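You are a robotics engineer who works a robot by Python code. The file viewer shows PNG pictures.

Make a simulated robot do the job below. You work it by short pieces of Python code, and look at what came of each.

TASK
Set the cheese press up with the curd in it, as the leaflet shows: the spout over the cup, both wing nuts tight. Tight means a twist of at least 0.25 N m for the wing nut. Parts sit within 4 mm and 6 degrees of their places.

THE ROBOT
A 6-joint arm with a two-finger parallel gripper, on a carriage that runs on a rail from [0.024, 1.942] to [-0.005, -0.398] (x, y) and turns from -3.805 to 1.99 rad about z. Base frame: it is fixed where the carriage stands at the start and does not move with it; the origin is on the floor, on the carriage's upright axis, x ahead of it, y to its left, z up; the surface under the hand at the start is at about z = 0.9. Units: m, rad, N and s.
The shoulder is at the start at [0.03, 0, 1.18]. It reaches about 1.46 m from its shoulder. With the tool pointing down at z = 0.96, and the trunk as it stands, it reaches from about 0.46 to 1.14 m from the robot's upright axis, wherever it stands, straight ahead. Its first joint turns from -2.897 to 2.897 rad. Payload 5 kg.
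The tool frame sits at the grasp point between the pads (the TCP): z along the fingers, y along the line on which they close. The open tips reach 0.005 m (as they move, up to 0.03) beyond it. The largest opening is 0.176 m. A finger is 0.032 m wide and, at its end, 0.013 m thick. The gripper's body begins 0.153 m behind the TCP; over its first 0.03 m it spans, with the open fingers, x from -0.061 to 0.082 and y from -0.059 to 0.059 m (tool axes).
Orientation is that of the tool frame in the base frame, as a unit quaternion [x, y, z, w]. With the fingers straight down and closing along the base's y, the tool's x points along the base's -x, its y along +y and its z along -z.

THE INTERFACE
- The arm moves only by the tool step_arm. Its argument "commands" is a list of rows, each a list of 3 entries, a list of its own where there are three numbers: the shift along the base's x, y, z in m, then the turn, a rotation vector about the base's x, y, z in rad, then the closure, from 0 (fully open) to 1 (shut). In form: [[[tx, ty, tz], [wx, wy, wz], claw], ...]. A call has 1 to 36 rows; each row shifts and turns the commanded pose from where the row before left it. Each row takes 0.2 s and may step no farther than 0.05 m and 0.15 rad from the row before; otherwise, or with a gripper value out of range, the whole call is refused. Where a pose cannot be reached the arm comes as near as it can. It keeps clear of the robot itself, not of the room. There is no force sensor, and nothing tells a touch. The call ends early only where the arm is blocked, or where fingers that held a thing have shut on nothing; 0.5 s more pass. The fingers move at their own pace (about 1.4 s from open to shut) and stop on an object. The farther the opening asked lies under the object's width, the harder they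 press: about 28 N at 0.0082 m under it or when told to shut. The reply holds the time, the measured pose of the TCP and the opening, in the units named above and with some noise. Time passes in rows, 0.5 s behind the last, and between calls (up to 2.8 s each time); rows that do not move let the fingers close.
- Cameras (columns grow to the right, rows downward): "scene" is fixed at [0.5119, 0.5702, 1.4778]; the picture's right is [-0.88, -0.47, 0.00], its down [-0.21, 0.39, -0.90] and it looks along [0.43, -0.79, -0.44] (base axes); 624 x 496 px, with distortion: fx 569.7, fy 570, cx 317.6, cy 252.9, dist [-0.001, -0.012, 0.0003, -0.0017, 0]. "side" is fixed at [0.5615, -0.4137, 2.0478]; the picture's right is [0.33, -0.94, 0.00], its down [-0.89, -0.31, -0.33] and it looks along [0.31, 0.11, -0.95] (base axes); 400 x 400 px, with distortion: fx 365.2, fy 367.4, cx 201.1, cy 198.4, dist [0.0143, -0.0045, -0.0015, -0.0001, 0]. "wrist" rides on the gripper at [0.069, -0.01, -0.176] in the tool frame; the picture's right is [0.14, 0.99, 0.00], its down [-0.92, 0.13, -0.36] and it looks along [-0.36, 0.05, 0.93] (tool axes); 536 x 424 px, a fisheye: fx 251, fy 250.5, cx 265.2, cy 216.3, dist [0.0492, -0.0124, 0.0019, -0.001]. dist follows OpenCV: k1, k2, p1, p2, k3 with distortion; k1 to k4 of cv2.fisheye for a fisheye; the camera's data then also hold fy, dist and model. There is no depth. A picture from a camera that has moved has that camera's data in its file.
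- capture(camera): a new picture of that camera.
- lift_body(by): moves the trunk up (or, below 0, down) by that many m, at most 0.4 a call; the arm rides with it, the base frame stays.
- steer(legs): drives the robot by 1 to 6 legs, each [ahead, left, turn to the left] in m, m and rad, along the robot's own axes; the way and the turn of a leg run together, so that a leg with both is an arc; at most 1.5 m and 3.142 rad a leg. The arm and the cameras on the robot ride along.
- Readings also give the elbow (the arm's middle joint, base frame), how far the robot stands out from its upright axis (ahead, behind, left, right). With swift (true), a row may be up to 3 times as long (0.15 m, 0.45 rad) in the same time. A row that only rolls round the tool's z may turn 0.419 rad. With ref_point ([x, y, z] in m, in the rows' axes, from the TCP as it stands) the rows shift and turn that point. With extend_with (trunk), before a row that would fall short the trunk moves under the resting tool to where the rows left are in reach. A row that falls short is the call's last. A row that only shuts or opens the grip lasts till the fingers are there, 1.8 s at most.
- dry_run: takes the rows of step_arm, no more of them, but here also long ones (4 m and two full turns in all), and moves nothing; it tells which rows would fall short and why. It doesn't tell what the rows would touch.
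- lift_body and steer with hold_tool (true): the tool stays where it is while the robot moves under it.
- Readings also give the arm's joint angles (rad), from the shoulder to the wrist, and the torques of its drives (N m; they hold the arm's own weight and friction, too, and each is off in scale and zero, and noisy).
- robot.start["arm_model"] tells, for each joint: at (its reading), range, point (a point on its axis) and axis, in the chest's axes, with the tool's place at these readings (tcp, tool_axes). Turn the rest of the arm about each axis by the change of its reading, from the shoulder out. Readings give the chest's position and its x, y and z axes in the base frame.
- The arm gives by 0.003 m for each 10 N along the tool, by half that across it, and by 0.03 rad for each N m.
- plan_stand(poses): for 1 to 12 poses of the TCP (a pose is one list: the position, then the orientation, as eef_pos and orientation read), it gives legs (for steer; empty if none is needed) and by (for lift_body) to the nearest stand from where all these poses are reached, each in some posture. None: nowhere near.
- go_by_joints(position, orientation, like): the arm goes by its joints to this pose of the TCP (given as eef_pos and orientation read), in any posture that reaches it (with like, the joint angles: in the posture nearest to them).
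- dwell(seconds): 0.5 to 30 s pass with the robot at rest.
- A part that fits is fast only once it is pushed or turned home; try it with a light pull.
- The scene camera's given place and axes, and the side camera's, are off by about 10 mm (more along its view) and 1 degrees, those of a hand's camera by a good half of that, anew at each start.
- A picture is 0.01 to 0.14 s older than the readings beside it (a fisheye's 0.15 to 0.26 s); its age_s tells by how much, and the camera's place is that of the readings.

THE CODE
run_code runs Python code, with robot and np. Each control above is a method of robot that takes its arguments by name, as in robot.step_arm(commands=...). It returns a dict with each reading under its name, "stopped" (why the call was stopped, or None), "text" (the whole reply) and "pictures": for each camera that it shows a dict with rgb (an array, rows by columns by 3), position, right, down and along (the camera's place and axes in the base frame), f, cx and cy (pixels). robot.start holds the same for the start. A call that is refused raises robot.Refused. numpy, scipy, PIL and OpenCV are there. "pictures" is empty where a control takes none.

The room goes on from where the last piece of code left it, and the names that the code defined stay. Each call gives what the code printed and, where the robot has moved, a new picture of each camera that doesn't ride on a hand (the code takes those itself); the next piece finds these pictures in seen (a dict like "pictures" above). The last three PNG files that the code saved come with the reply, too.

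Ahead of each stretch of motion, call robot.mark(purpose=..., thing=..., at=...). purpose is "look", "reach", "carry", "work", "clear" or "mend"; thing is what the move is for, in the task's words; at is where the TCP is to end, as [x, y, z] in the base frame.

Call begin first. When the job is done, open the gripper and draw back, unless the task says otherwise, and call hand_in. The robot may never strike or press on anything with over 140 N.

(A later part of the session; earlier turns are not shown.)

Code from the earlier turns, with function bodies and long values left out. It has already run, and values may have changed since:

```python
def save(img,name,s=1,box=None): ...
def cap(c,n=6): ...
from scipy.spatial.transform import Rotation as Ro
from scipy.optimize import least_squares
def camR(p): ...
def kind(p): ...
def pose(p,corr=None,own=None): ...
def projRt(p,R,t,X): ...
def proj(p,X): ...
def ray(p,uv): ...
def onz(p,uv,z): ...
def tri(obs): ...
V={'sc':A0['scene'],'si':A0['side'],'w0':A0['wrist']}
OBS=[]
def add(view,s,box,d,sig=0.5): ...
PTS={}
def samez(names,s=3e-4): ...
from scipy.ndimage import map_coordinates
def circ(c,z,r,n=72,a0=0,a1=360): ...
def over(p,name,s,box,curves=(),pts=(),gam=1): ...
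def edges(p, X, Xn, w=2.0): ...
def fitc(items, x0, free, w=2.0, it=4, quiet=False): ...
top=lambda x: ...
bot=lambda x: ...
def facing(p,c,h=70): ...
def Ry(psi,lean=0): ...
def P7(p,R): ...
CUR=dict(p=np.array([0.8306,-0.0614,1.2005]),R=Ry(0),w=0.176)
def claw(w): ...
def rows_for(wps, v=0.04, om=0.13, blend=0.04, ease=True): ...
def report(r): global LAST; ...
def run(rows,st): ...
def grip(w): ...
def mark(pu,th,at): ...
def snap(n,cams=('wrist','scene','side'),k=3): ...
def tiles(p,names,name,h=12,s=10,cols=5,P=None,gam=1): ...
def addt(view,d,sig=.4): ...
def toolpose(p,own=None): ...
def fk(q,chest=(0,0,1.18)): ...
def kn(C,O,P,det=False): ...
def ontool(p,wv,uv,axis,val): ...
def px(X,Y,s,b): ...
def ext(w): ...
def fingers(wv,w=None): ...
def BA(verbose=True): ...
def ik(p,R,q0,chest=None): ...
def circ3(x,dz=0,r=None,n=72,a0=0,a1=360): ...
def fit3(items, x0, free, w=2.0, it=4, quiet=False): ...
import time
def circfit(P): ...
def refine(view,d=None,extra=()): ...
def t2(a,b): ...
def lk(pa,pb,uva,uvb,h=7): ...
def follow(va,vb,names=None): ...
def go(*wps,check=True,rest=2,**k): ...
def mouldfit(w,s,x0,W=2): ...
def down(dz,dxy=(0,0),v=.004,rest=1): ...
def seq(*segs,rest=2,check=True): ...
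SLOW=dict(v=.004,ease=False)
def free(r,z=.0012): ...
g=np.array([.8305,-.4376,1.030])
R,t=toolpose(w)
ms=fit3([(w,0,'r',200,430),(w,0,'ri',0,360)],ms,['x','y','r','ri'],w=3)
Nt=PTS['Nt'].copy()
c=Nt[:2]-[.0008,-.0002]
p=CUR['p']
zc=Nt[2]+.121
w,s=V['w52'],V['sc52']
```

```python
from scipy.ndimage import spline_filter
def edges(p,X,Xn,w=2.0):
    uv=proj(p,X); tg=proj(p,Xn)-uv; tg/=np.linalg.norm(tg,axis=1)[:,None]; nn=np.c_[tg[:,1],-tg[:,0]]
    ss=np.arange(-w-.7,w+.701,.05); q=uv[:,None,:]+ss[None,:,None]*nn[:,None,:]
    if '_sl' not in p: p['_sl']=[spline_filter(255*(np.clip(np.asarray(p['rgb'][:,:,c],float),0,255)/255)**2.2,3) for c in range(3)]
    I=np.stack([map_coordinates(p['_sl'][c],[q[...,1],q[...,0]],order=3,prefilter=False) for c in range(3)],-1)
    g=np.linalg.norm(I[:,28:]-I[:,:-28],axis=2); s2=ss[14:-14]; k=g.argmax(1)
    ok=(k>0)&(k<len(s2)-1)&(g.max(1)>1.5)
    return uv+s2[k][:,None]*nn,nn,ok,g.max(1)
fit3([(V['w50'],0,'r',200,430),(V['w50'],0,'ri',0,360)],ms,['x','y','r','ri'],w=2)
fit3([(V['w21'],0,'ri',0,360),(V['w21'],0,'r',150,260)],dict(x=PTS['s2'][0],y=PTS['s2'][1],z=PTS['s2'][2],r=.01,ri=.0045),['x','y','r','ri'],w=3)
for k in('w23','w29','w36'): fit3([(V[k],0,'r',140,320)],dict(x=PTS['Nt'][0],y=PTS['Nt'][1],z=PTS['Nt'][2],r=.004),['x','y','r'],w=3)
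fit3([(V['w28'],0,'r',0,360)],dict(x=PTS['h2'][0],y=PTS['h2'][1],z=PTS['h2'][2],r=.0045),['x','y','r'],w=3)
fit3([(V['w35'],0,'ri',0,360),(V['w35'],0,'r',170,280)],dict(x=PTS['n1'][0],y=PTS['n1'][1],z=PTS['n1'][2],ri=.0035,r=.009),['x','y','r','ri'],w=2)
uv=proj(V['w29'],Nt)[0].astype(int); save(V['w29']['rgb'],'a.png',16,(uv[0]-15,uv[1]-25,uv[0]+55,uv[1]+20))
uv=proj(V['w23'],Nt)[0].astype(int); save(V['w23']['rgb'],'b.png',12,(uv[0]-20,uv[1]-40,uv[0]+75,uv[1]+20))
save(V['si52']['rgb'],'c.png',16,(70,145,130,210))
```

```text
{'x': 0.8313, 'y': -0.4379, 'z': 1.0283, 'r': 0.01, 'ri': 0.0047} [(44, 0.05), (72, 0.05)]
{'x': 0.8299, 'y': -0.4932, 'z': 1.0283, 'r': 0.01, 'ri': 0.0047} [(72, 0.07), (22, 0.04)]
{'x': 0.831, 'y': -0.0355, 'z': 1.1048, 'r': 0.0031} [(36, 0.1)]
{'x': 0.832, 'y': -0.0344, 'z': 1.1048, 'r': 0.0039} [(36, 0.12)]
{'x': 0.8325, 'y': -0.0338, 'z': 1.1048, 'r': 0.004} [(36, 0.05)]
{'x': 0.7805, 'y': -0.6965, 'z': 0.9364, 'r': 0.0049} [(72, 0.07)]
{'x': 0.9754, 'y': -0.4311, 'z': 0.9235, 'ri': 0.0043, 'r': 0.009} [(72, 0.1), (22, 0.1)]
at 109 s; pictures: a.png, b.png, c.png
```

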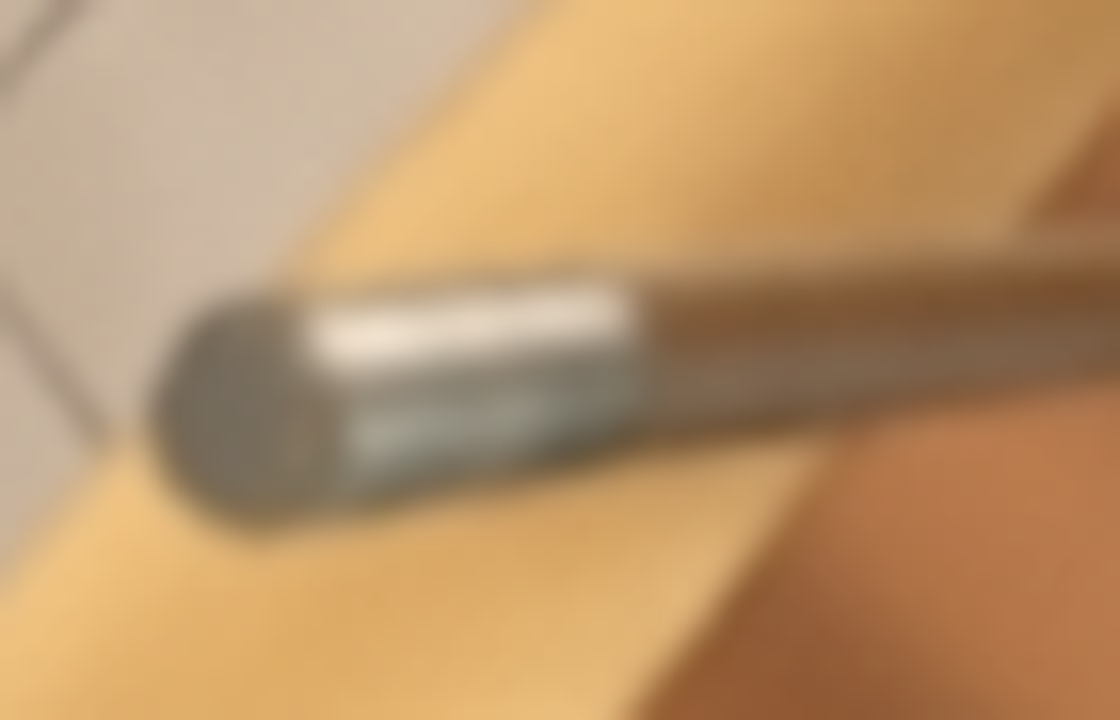

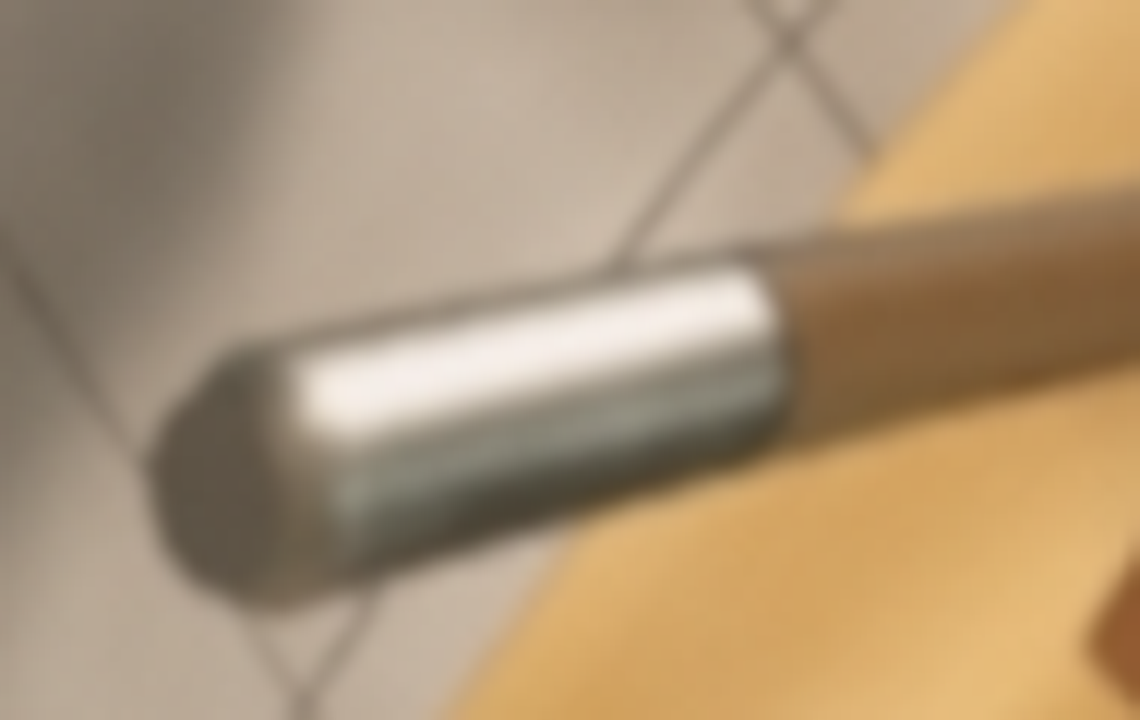

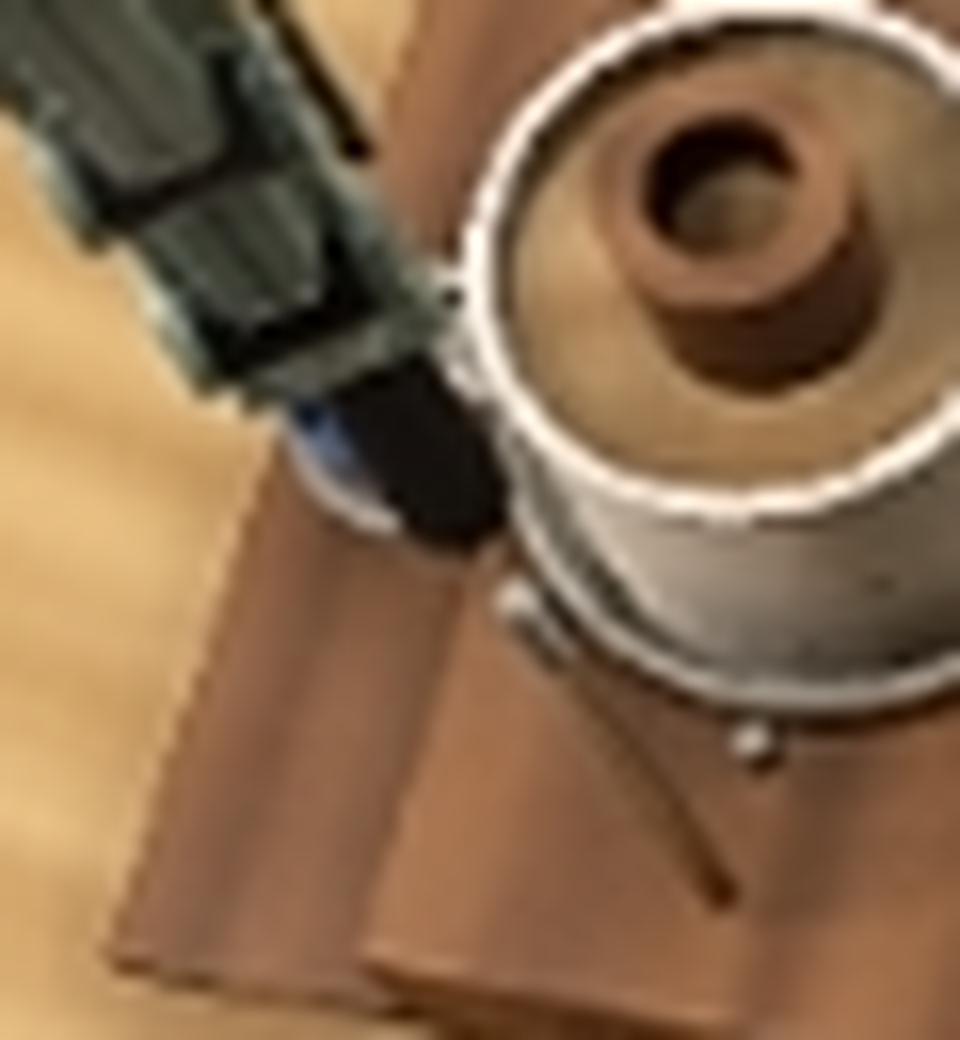

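```python
def hitbox(o,X,lo,hi):
    d=X-o; d=np.where(abs(d)<1e-9,1e-9,d); a=(np.array(lo)-o)/d; b=(np.array(hi)-o)/d
    t0=np.minimum(a,b).max(1); t1=np.maximum(a,b).min(1); return (t0<t1)&(t1>0)&(t0<.995)
def hidden(v,X,extra=()):
    n=v[1:] if v[0]=='w' else v[2:]; wv=V['w'+(n or '0')]; R,t=toolpose(wv); o=(pose(V[v])[1]-t)@R; Y=(X-t)@R; w=wv['meas'][2]; e=ext(w); h=np.zeros(len(X),bool)
    for sg in(1,-1):
        for y0,y1,z0,z1 in[(w/2-.002,w/2+.017,e-.04,e+.002),(w/2-.002,w/2+.035,-.15,e-.028)]:
            h|=hitbox(o,Y,[-.019,min(sg*y0,sg*y1),z0],[.019,max(sg*y0,sg*y1),z1])
    if v[0]!='w': h|=hitbox(o,Y,[-.063,-.062,-.4],[.085,.062,-.15])
    for lo,hi in list(extra): h|=hitbox(o,Y,lo,hi)
    uv=proj(V[v],X); H,W=V[v]['rgb'].shape[:2]; h|=(uv[:,0]<5)|(uv[:,1]<5)|(uv[:,0]>W-5)|(uv[:,1]>(370 if v[0]=='w' else H-5))
    return h
def val(x,k): return x[k] if isinstance(k,str) else k
def frame(x,n): return np.array([x[n+'x'],x[n+'y'],x[n+'z']]),Ro.from_rotvec([x.get(n+'rx',0),x.get(n+'ry',0),0]).as_matrix()
def Cc(n,dz,r,a0=0,a1=360,step=6):
    a=np.radians(np.arange(a0,a1+.1,step))
    def f(x,o):
        c,R=frame(x,n); q=lambda a:np.c_[val(x,r)*np.cos(a),val(x,r)*np.sin(a),np.full(len(a),val(x,dz))]@R.T+c
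        return q(a),q(a+.01)
    return f
def Cf(n,dz,r,h=60,far=False,step=10):
    a=np.radians(np.arange(-h,h+.1,step))
    def f(x,o):
        c,R=frame(x,n); b=np.arctan2(o[1]-c[1],o[0]-c[0])+(np.pi if far else 0)
        q=lambda a:np.c_[val(x,r)*np.cos(a),val(x,r)*np.sin(a),np.full(len(a),val(x,dz))]@R.T+c
        return q(a+b),q(a+b+.01)
    return f
def Sl(n,z0,z1,r,sides=(1,-1),m=12):
    def f(x,o):
        c,R=frame(x,n); a=R[:,2]; u=o-c; u=u-a*(u@a); D=np.linalg.norm(u); u/=D; l=np.cross(a,u); rr=val(x,r); k=rr/D
        X=np.concatenate([c+np.linspace(z0,z1,m)[:,None]*a+rr*(k*u+s*np.sqrt(1-k*k)*l) for s in sides]); return X,X+a*.001
    return f
def fitg(items,x0,free,views=(),w=1.5,it=3,extra=None,pri=None,show=None,noocc=()):
    x=dict(x0); extra=extra or {}
    for k in free: x.setdefault(k,0.)
    for v in views: V[v].setdefault('own',np.zeros(6))
    for _ in range(it):
        E=[]
        for j,(v,fn) in enumerate(items):
            X,Xn=fn(x,pose(V[v])[1]); q,nn,ok,g=edges(V[v],X,Xn,w); E.append((q,nn,ok if j in noocc else ok&~hidden(v,X,extra.get(v,()))))
        def f(u,det=False):
            y=dict(x); y.update(zip(free,u)); O={v:u[len(free)+6*i:len(free)+6*i+6] for i,v in enumerate(views)}
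            Ps={v:pose(V[v],None,O.get(v)) for v in {i[0] for i in items}}; Rr=[]
            for (v,fn),(q,nn,ok) in zip(items,E):
                R,t=Ps[v]; Rr.append(((projRt(V[v],R,t,fn(y,t)[0])-q)*nn).sum(1)[ok])
            if det: return Rr
            e=np.concatenate(Rr)/.25; e=np.sign(e)*np.sqrt(np.log1p(e*e))*.7
            return np.r_[e,np.concatenate([O[v]/np.array([.001]*3+[.001]*3) for v in views]+[[]]),[(y[k]-a)/b for k,(a,b) in (pri or {}).items()]]
        s=least_squares(f,np.r_[[x[k] for k in free],np.concatenate([V[v]['own'] for v in views]+[[]])],x_scale=.001,max_nfev=12)
        x.update(zip(free,s.x))
        for i,v in enumerate(views): V[v]['own']=s.x[len(free)+6*i:len(free)+6*i+6]
        w=min(w,max(1.0,w*.7))
    sd=np.sqrt(np.diag(np.linalg.pinv(s.jac.T@s.jac)))
    print(' '.join(f'{k}={x[k]*1e3:.2f}({sd[i]*1e3:.2f})' for i,k in enumerate(free)))
    print('   ',[(v,len(r),round(float(np.median(abs(r))),2)) for (v,_),r in zip(items,f(s.x,True)) if len(r)])
    return x
G=dict(mx=.9301,my=-.0199,mz=1.037,mr=.054,mri=.05,Nx=.8322,Ny=-.0341,Nz=1.1052,Fx=1.0303,Fy=-.0075,Fz=1.1052,bx=.9298,by=-.0203,bz=1.0645,bri=.0146,br=.024)
its=[]; vs=['w38','w43','w46','w48','w52']
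for v in vs+['sc52','si52']:
    its+=[(v,Cf('m',0,'mri',75,step=5)),(v,Cf('m',0,'mr',80 if v[0]!='w' else 110,True,step=5))]
for v in vs[:-1]:
    its+=[(v,Sl('N',-.15,-.03,.004)),(v,Cf('N',-.0004,.0038,80,True)),(v,Sl('F',-.12,-.03,.004))]
its+=[('sc52',Sl('N',-.15,-.03,.004,m=30)),('sc52',Sl('F',-.15,-.03,.004,m=30)),('sc52',Cf('N',0,.0034,40,True))]
for v in['w48','w52','sc52','si52']: its+=[(v,Cc('b',0,'bri',step=10))]
t0=time.time()
G=fitg(its,G,['mx','my','mz','mr','mri','Nx','Ny','Nz','Fx','Fy','bx','by','bz','bri'],vs,w=2,extra={'w46':[([-.025,-.025,.01],[.025,.025,.05])]},pri={'Fx':(1.0303,.0005),'Fy':(-.0074,.0005)})
print(time.time()-t0,[(v,V[v]['own']) for v in vs],np.hypot(G['Fx']-G['Nx'],G['Fy']-G['Ny']))
```

```text
mx=929.63(0.14) my=-19.25(0.14) mz=1037.82(0.16) mr=53.87(0.09) mri=49.69(0.09) Nx=831.78(0.11) Ny=-33.85(0.20) Nz=1104.49(0.39) Fx=1030.11(0.34) Fy=-7.58(0.38) bx=929.03(0.16) by=-19.69(0.16) bz=1065.49(0.18) bri=14.74(0.06)
    [('w38', 29, 0.1), ('w38', 28, 0.07), ('w43', 29, 0.05), ('w43', 14, 0.08), ('w46', 31, 0.09), ('w46', 9, 0.08), ('w48', 28, 0.07), ('w48', 20, 0.11), ('w52', 22, 0.09), ('w52', 15, 0.09), ('sc52', 31, 0.16), ('sc52', 23, 0.07), ('si52', 30, 0.08), ('si52', 26, 0.12), ('w38', 19, 0.12), ('w38', 17, 0.08), ('w43', 18, 0.14), ('w43', 17, 0.06), ('w46', 19, 0.11), ('w46', 17, 0.09), ('w48', 17, 0.26), ('w48', 17, 0.11), ('sc52', 55, 0.15), ('sc52', 50, 0.18), ('sc52', 2, 0.12), ('w48', 37, 0.08), ('w52', 12, 0.03), ('sc52', 37, 0.1), ('si52', 37, 0.16)]
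8.10714316368103 [('w38', array([-0.0004,  0.0003, -0.    ,  0.0006,  0.0008,  0.0003])), ('w43', array([ 0.0013, -0.0003, -0.0001,  0.0002,  0.0001,  0.0004])), ('w46', array([-0.0005, -0.0005,  0.0004,  0.0002,  0.0005,  0.0001])), ('w48', array([-0.    ,  0.0005, -0.0001,  0.0001,  0.0003, -0.0008])), ('w52', array([-0.0002,  0.0008, -0.0003,  0.0003,  0.0002,  0.0001]))] 0.20005765508187637
at 109 s; pictures: none, as the robot has not moved
```

```python
SLV=[([-.012,-.012,0],[.012,.012,.123])]
def locate(n,extra=(),w=2.5):
    v='w%d'%n; V[v]['own']=np.zeros(6)
    fitg([(v,Cf('m',0,'mri',75,step=5)),(v,Cf('m',0,'mr',110,True,step=5)),(v,Cc('b',0,'bri',step=10))],G,[],[v],w=w,extra={v:extra}); return toolpose(V[v])
def sleeve(n,x0=None,L=None):
    R,t=locate(n,SLV); w,s='w%d'%n,'sc%d'%n
    b=t+R@HS; x=dict(G,sx=b[0],sy=b[1],sz=b[2],L=L or .118)
    ax=R@HA; x['srx']=-ax[1]; x['sry']=ax[0]
    its=[(w,Cc('s','L',.0047,step=15)),(w,Cf('s','L',.01,50,True)),(w,Cf('s',0,.01,80)),(w,Sl('s',.005,.05,.01)),(s,Sl('s',.005,.08,.01,m=25)),(s,Cf('s',0,.01,60)),(s,Cf('s','L',.01,30,True))]
    x=fitg(its,x,['sx','sy','sz','srx','sry']+([] if L else ['L']),w=2,noocc=(0,1,6))
    c,Rs=frame(x,'s'); print('tool-cmd',(t-V[w]['cmd']['p'])*1e3,'in tool',(c-t)@R,Rs[:,2]@R)
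    return x,(c-t)@R,Rs[:,2]@R
HS=np.array([0,0,.1195]); HA=np.array([0,0,-1.])
x,HS,HA=sleeve(52)
```

```text
[('w52', 22, 0.09), ('w52', 15, 0.09), ('w52', 12, 0.03)]
sx=831.08(0.15) sy=-38.32(0.19) sz=1155.52(0.21) srx=-4.94(1.91) sry=11.85(1.78) L=116.57(0.34)
    [('w52', 25, 0.09), ('w52', 11, 0.1), ('w52', 17, 0.16), ('w52', 16, 0.21), ('sc52', 50, 0.15), ('sc52', 13, 0.09), ('sc52', 6, 0.17)]
tool-cmd [ 0.6098 -3.9456 -1.2405] in tool [ 0.0006 -0.0014  0.119 ] [-0.0067  0.0149 -0.9999]
at 109 s; pictures: none, as the robot has not moved
```

```python
LS=.1166
Rn=Ro.from_rotvec([.005,-.011,0])*CUR['R']
N=np.array([G['Nx'],G['Ny'],1.105]); F=np.array([G['Fx'],G['Fy'],1.105])
tg=N+[0,0,.003]-Rn.apply(HS)-[.0007,-.0004,-.001]
seq(([(tg+[0,0,.018],Rn,None)],dict(v=.015)),([(tg,None,None)],SLOW))
snap(53)
x,HS,HA=sleeve(53,L=LS); print('off mm',(frame(x,'s')[0]-N)*1e3)
save(V['sc53']['rgb'],'a.png',20,(295,255,340,305)); save(V['w53']['rgb'],'b.png',16,(235,150,295,210))
```

```text
t 111.2 pos [0.8328, -0.0344, 1.2258] err mm [ 1.6 -0.9 -2.2] mrad [ 0. -2.  3.] w 0.0201 stop None 
   q [-0.414, 0.742, 0.0, 1.475, 0.002, 0.909, 1.192] tau [-1.98, -59.47, 2.25, -27.2, -0.12, -0.5, 0.46]

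    [('w53', 19, 0.13), ('w53', 14, 0.1)]
sx=832.21(0.15) sy=-33.31(0.17) sz=1107.85(0.23) srx=0.68(1.52) sry=6.45(1.51)
    [('w53', 25, 0.1), ('w53', 11, 0.1), ('w53', 17, 0.25), ('w53', 17, 0.1), ('sc53', 49, 0.14), ('sc53', 10, 0.11), ('sc53', 7, 0.74)]
tool-cmd [ 1.421   0.0095 -1.2028] in tool [ 0.0011 -0.0016  0.119 ] [-0.011   0.016  -0.9998]
off mm [0.4254 0.547  2.8456]
at 111 s; pictures: scene, side, a.png, b.png
```

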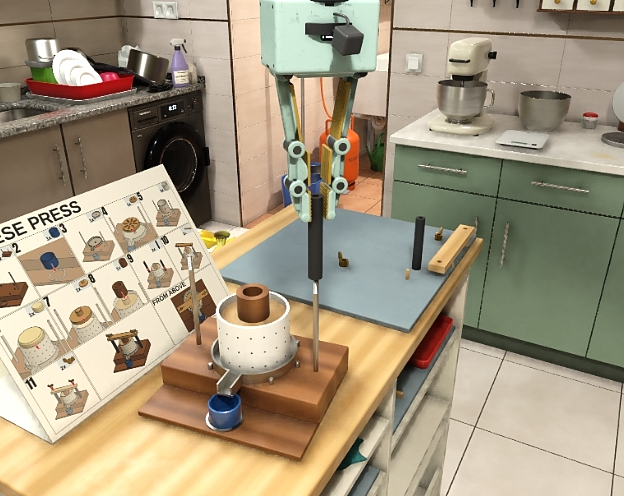

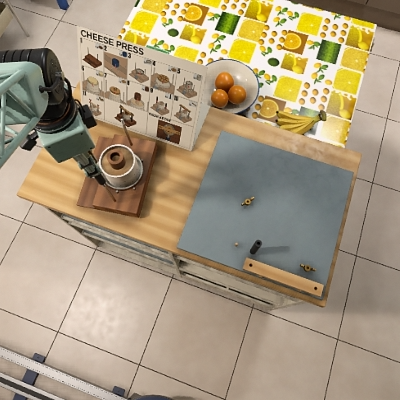

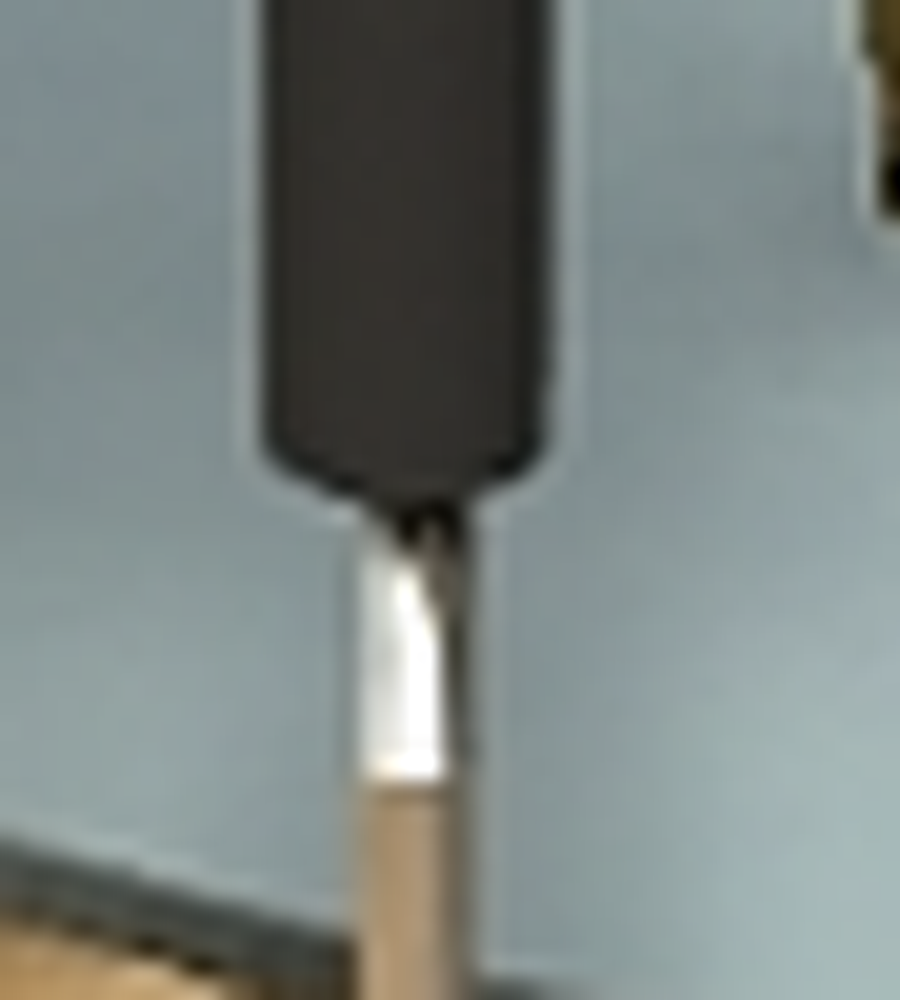

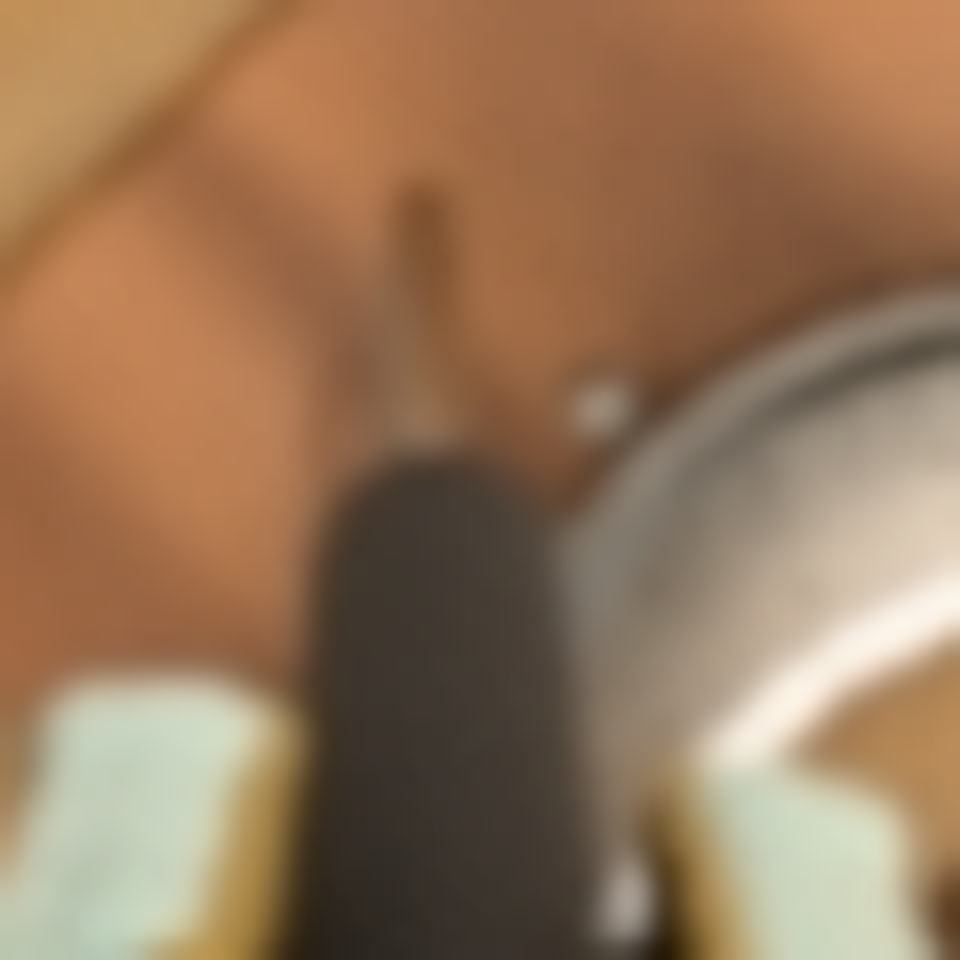

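```python
r=down(.0065,(-.0004,-.0005),v=.002)
snap(54)
x,_,_=sleeve(54,L=LS); print('off mm',(frame(x,'s')[0]-N)*1e3)
save(V['sc54']['rgb'],'a.png',20,(295,255,340,305))
```

```text
t 112.3 pos [0.8316, -0.0354, 1.2211] err mm [ 0.8 -1.4 -0.4] mrad [ 0. -2.  3.] w 0.0201 stop None 
   q [-0.414, 0.745, 0.0, 1.482, 0.002, 0.901, 1.192] tau [-1.05, -58.58, 3.07, -27.88, 0.01, -0.53, 0.07]

    [('w54', 18, 0.1), ('w54', 14, 0.05)]
sx=831.42(0.13) sy=-34.42(0.16) sz=1102.00(0.26) srx=1.64(1.50) sry=7.05(1.42)
    [('w54', 25, 0.14), ('w54', 10, 0.12), ('w54', 15, 0.16), ('w54', 16, 0.17), ('sc54', 49, 0.11), ('sc54', 10, 0.15), ('sc54', 7, 0.85)]
tool-cmd [ 0.6962 -0.3727  0.6874] in tool [ 0.0007 -0.0015  0.1202] [-0.0115  0.0156 -0.9998]
off mm [-0.3601 -0.564  -3.0017]
at 112 s; pictures: scene, side, a.png
```

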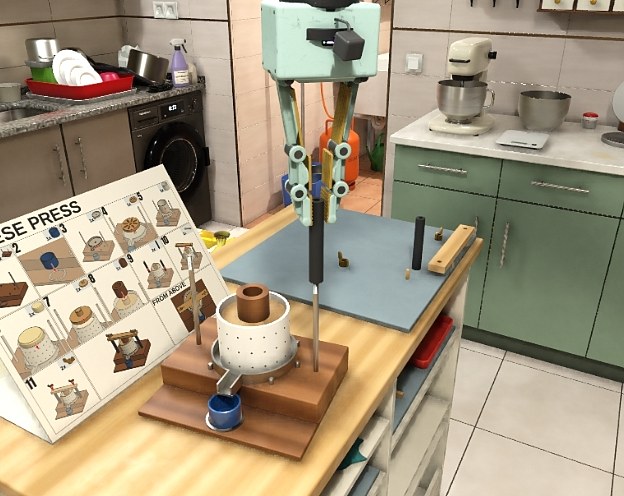

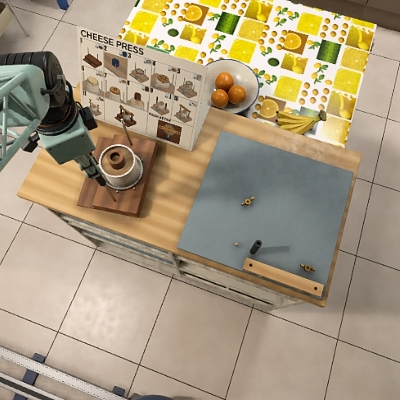

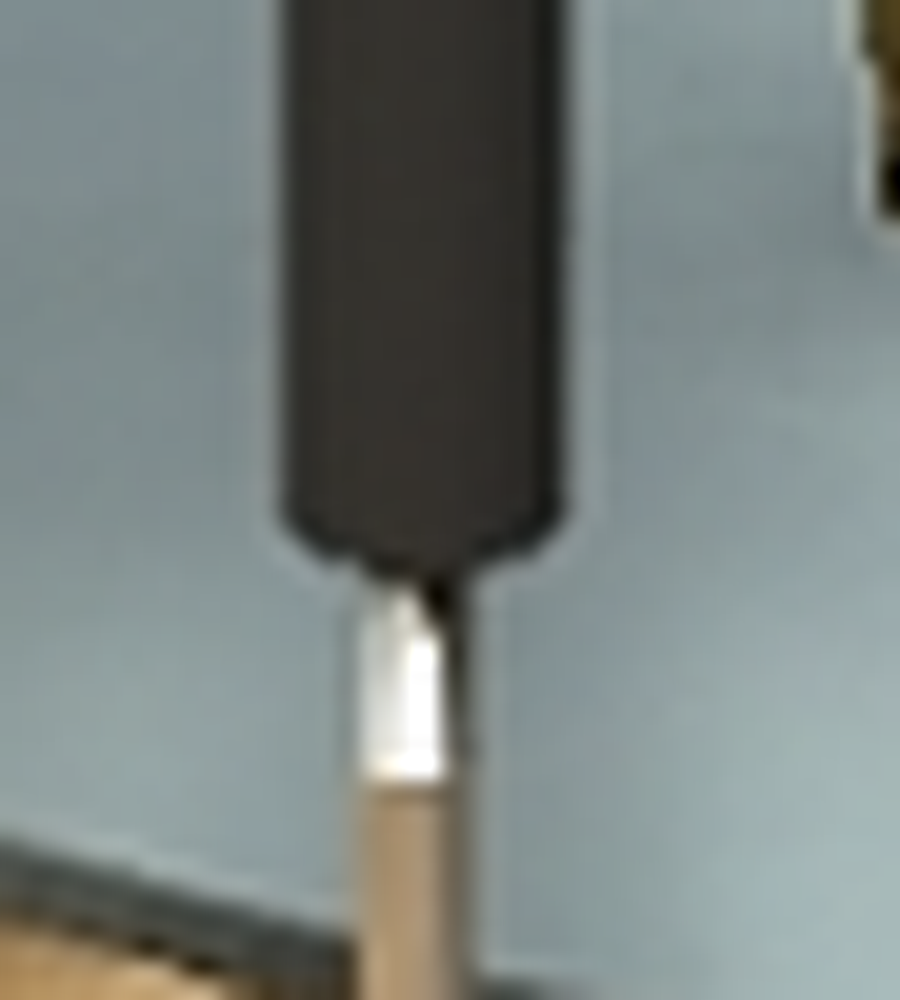

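```python
r=down(.012,(.0001,.0003),v=.004,rest=0)
if free(r):
    p=CUR['p']; seq(([(p+[-.0002,0,-.132],None,None)],dict(v=.012)),([(p+[-.0002,0,-.1425],None,None)],SLOW),rest=0)
snap(55)
save(V['sc55']['rgb'],'a.png',7,(260,240,380,390)); save(V['w55']['rgb'],'b.png',4,(100,70,440,330))
```

```text
t 113.6 pos [0.8319, -0.035, 1.2093] err mm [ 1.  -1.3 -0.2] mrad [ 0. -2.  3.] w 0.0201 stop None 
   q [-0.414, 0.756, 0.0, 1.491, 0.0, 0.881, 1.192] tau [1.13, -57.44, 2.24, -24.37, 0.09, -0.46, 0.53]
t 117.2 pos [0.8306, -0.0347, 1.0659] err mm [-0.1 -1.  -1.1] mrad [-1.  1.  1.] w 0.0201 stop None 
   q [-0.414, 0.897, 0.0, 1.541, 0.002, 0.691, 1.192] tau [-1.11, -61.18, 2.99, -23.1, -0.14, -0.37, 0.57]
at 117 s; pictures: scene, side, a.png, b.png
```

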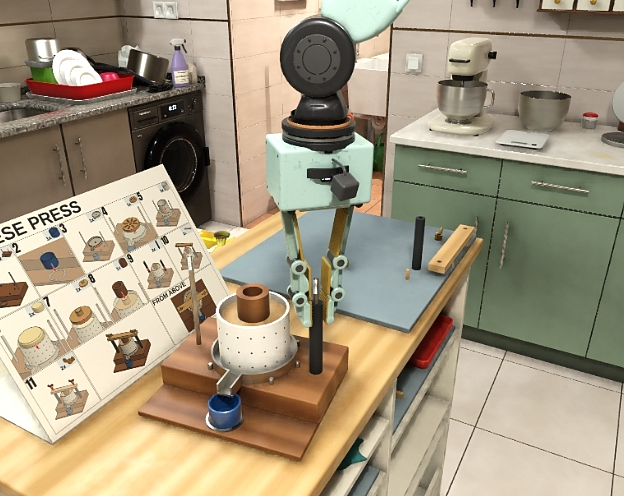

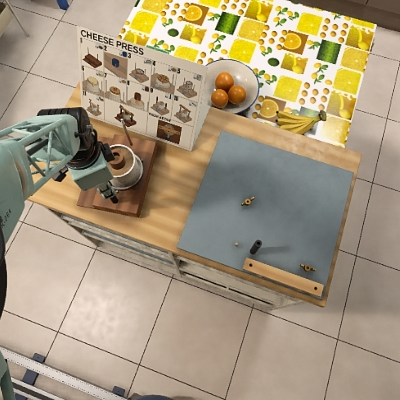

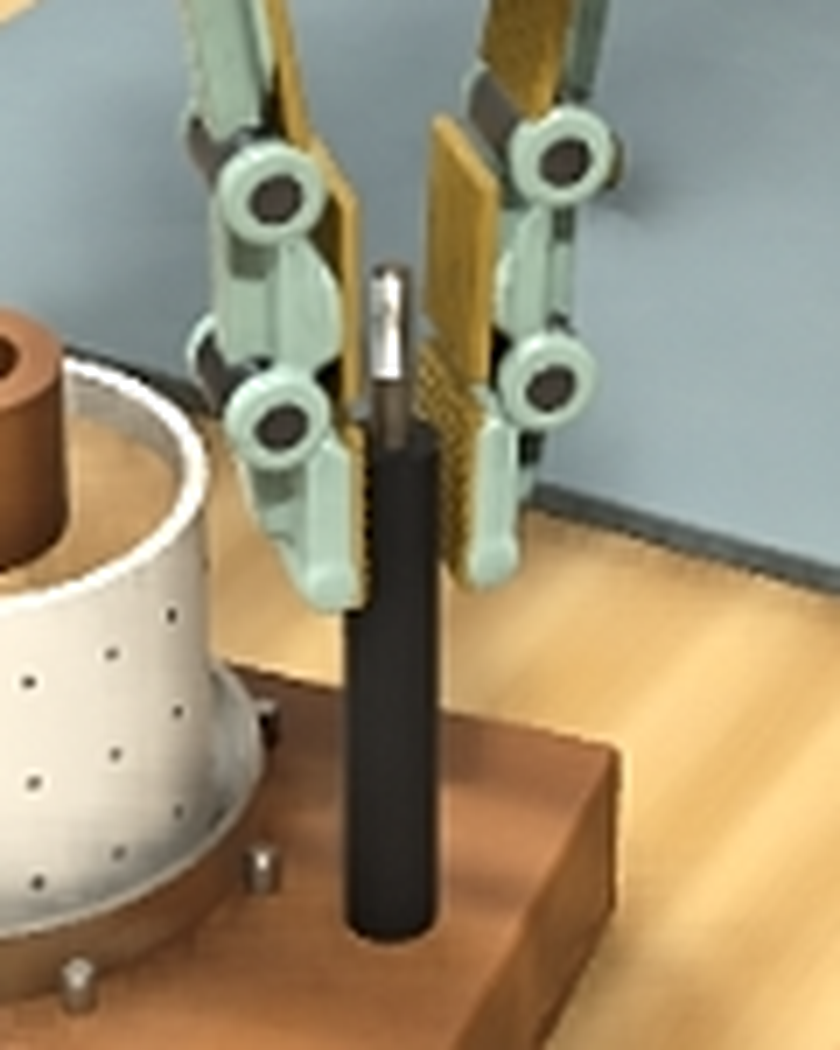

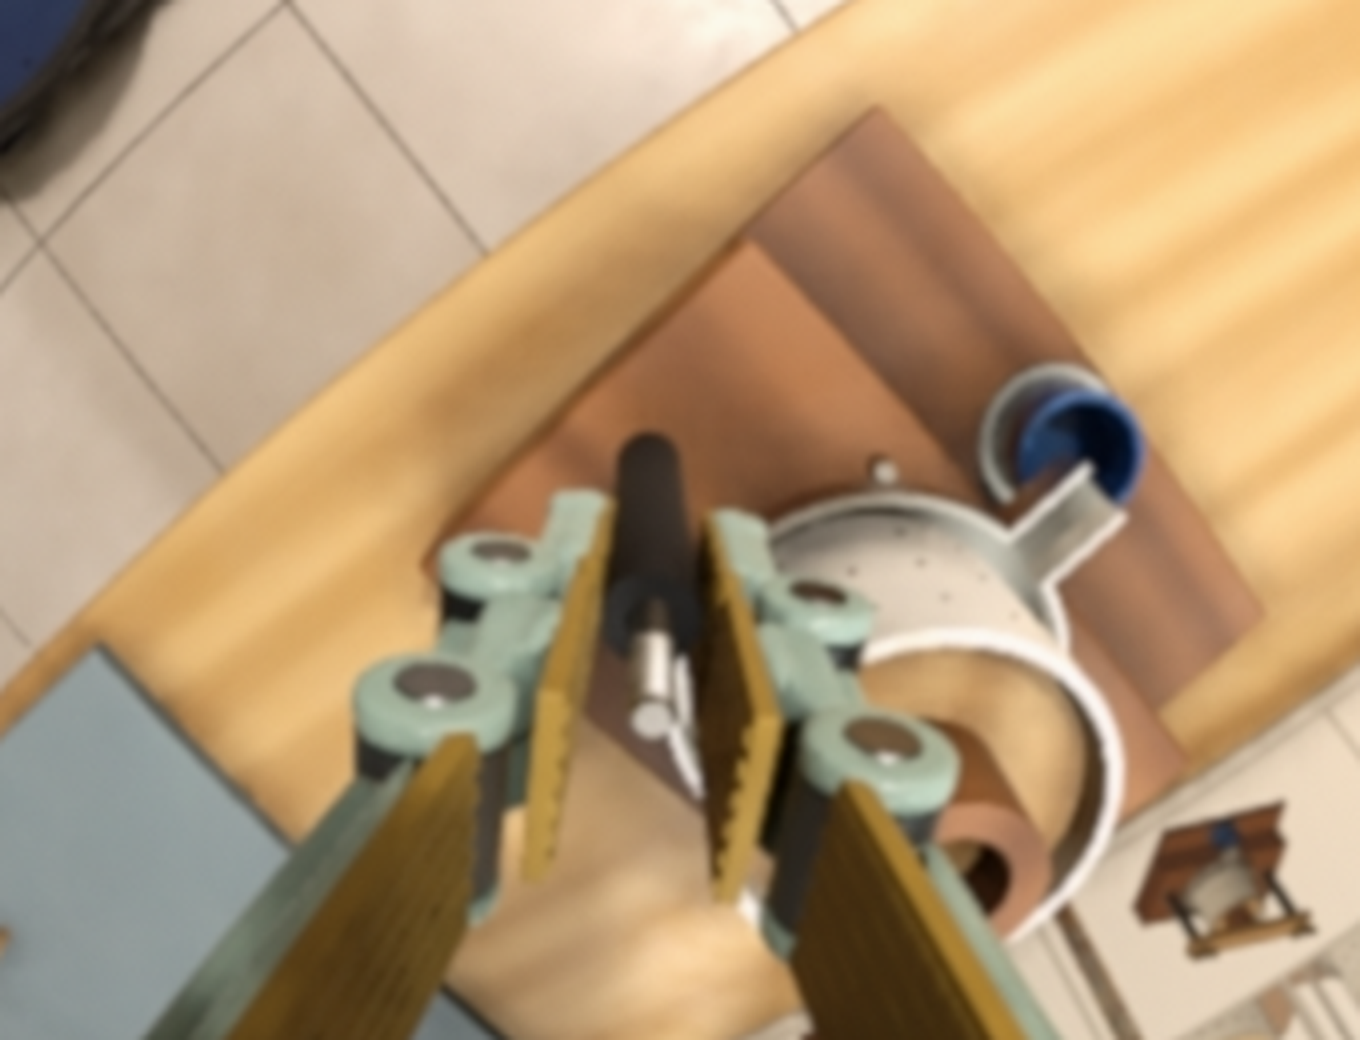

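```python
mark('clear','sleeve',CUR['p']+[0,0,.085])
grip(.032)
g=np.r_[PTS['s2'][:2],1.030]+[-.0003,.0003,0]
mark('reach','sleeve',g)
p=CUR['p']
seq(([(p+[0,0,.095],None,None),([g[0],-.2,1.15],Ry(-30),.045),([g[0],g[1],1.11],Ry(0),None),([g[0],g[1],1.07],None,None)],dict(blend=.02)),([(g,None,.036)],dict(v=.008,ease=False)))
snap(56); w=V['w56']
R,t=toolpose(w)
ms=fit3([(w,0,'r',245,475),(w,0,'ri',0,360)],dict(ms,x=g[0],y=g[1],r=.01,ri=.0047),['x','y','r','ri'],w=3)
print((np.array([ms['x'],ms['y'],ms['z']])-t)@R,(Ro.from_matrix(R)*CUR['R'].inv()).as_rotvec())
over(w,'a.png',4,(100,70,440,330),[circ3(ms,n=24)])
```

```text
t 118.0 pos [0.8319, -0.0357, 1.0657] err mm [ 1.2 -2.  -1.3] mrad [ 2. -3.  1.] w 0.0319 stop None 
   q [-0.412, 0.897, 0.0, 1.543, 0.002, 0.689, 1.19] tau [-0.41, -63.24, 2.08, -24.2, -0.31, -0.82, 0.6]
t 123.1 pos [0.8317, -0.4937, 1.0273] err mm [ 2.1 -0.8 -2.7] mrad [-2.  0.  2.] w 0.0371 stop None 
   q [0.129, 0.88, 0.0, 1.714, -0.007, 0.55, -0.129] tau [-0.11, -59.26, 3.08, -20.74, -0.08, -0.15, 0.39]
{'x': 0.8297, 'y': -0.4932, 'z': 1.0283, 'r': 0.0099, 'ri': 0.0047} [(45, 0.08), (72, 0.05)]
[ 0.0012  0.0003 -0.0011] [-0.0042  0.0044  0.0031]
at 123 s; pictures: scene, side, a.png
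```

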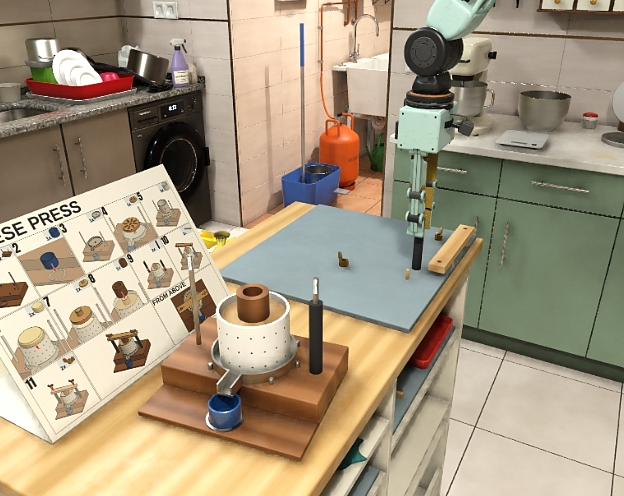

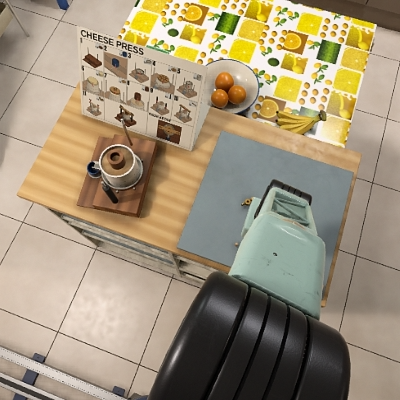

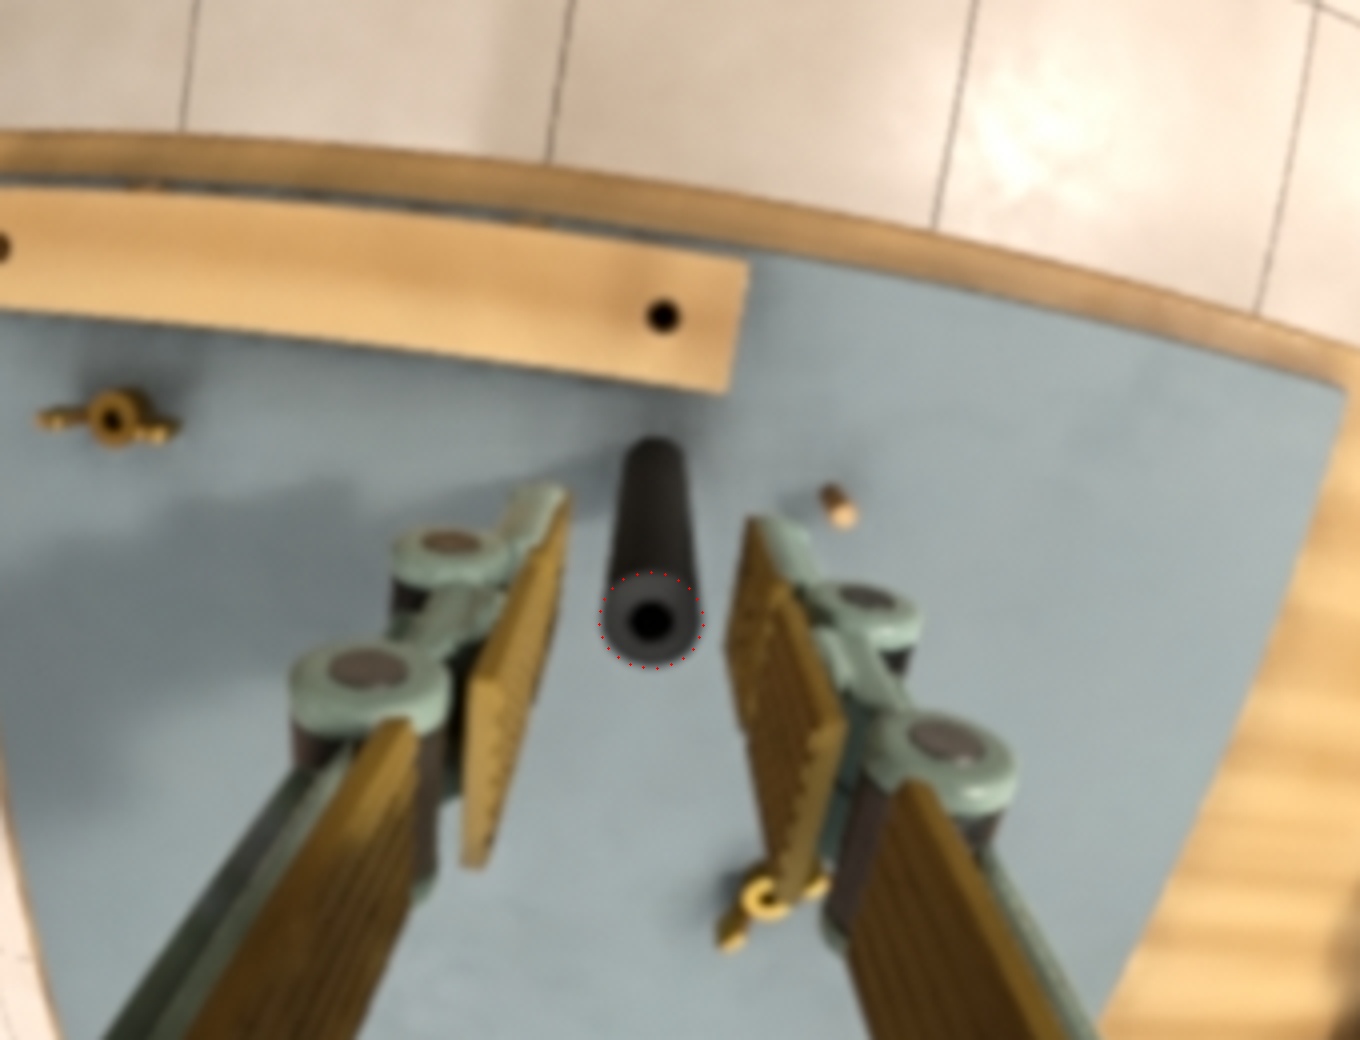

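```python
grip(.013)
c=F[:2]-[.0008,-.0002]; p=CUR['p']; zc=F[2]+.117
mark('carry','sleeve',[*c,1.065])
seq(([(p+[0,0,.075],None,None),([c[0]-.025,c[1]-.09,zc+.04],None,None),([*c,zc+.045],None,None)],dict(blend=.035)),rest=3)
snap(57); w,s=V['w57'],V['sc57']
HS=np.array([.0012,0,.1165]); HA=np.array([0,0,-1.])
x,HS,HA=sleeve(57,L=LS); print('off mm',(frame(x,'s')[0]-F)*1e3)
over(w,'a.png',8,(200,70,330,250),[circ(F,F[2],.004,12),circ((G['mx'],G['my']),G['mz'],G['mr'],36),circ(N,N[2],.004,12)])
over(s,'b.png',7,(130,130,250,310),[circ(F,F[2],.004,12),Sl('s',0,LS,.01)(x,pose(s)[1])[0]])
```

```text
t 124.0 pos [0.8315, -0.4937, 1.0273] err mm [ 1.9 -0.8 -2.7] mrad [ 0. -8.  2.] w 0.0199 stop None 
   q [0.131, 0.878, 0.0, 1.719, 0.002, 0.539, -0.14] tau [0.05, -62.04, 0.19, -21.37, -0.22, -0.41, 0.59]
t 128.2 pos [1.0316, -0.0075, 1.2666] err mm [ 2.3 -0.1 -0.4] mrad [ 2. -2.  0.] w 0.0199 stop None 
   q [-0.363, 1.107, 0.0, 0.581, 0.002, 1.452, 0.358] tau [-2.74, -74.08, 3.03, -30.88, 0.22, -0.58, 0.15]

    [('w57', 31, 0.09), ('w57', 41, 0.08), ('w57', 37, 0.17)]
sx=1027.68(0.20) sy=-6.23(0.13) sz=1150.67(0.17) srx=7.17(1.43) sry=26.47(2.02)
    [('w57', 25, 0.11), ('w57', 10, 0.06), ('w57', 9, 0.56), ('w57', 18, 0.13), ('sc57', 44, 0.18), ('sc57', 13, 0.15), ('sc57', 6, 0.25)]
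tool-cmd [ 2.1874  0.6774 -0.6324] in tool [0.004  0.0002 0.1157] [-0.0278 -0.005  -0.9996]
off mm [-2.4297  1.3429 45.6651]
at 128 s; pictures: scene, side, a.png, b.png
```

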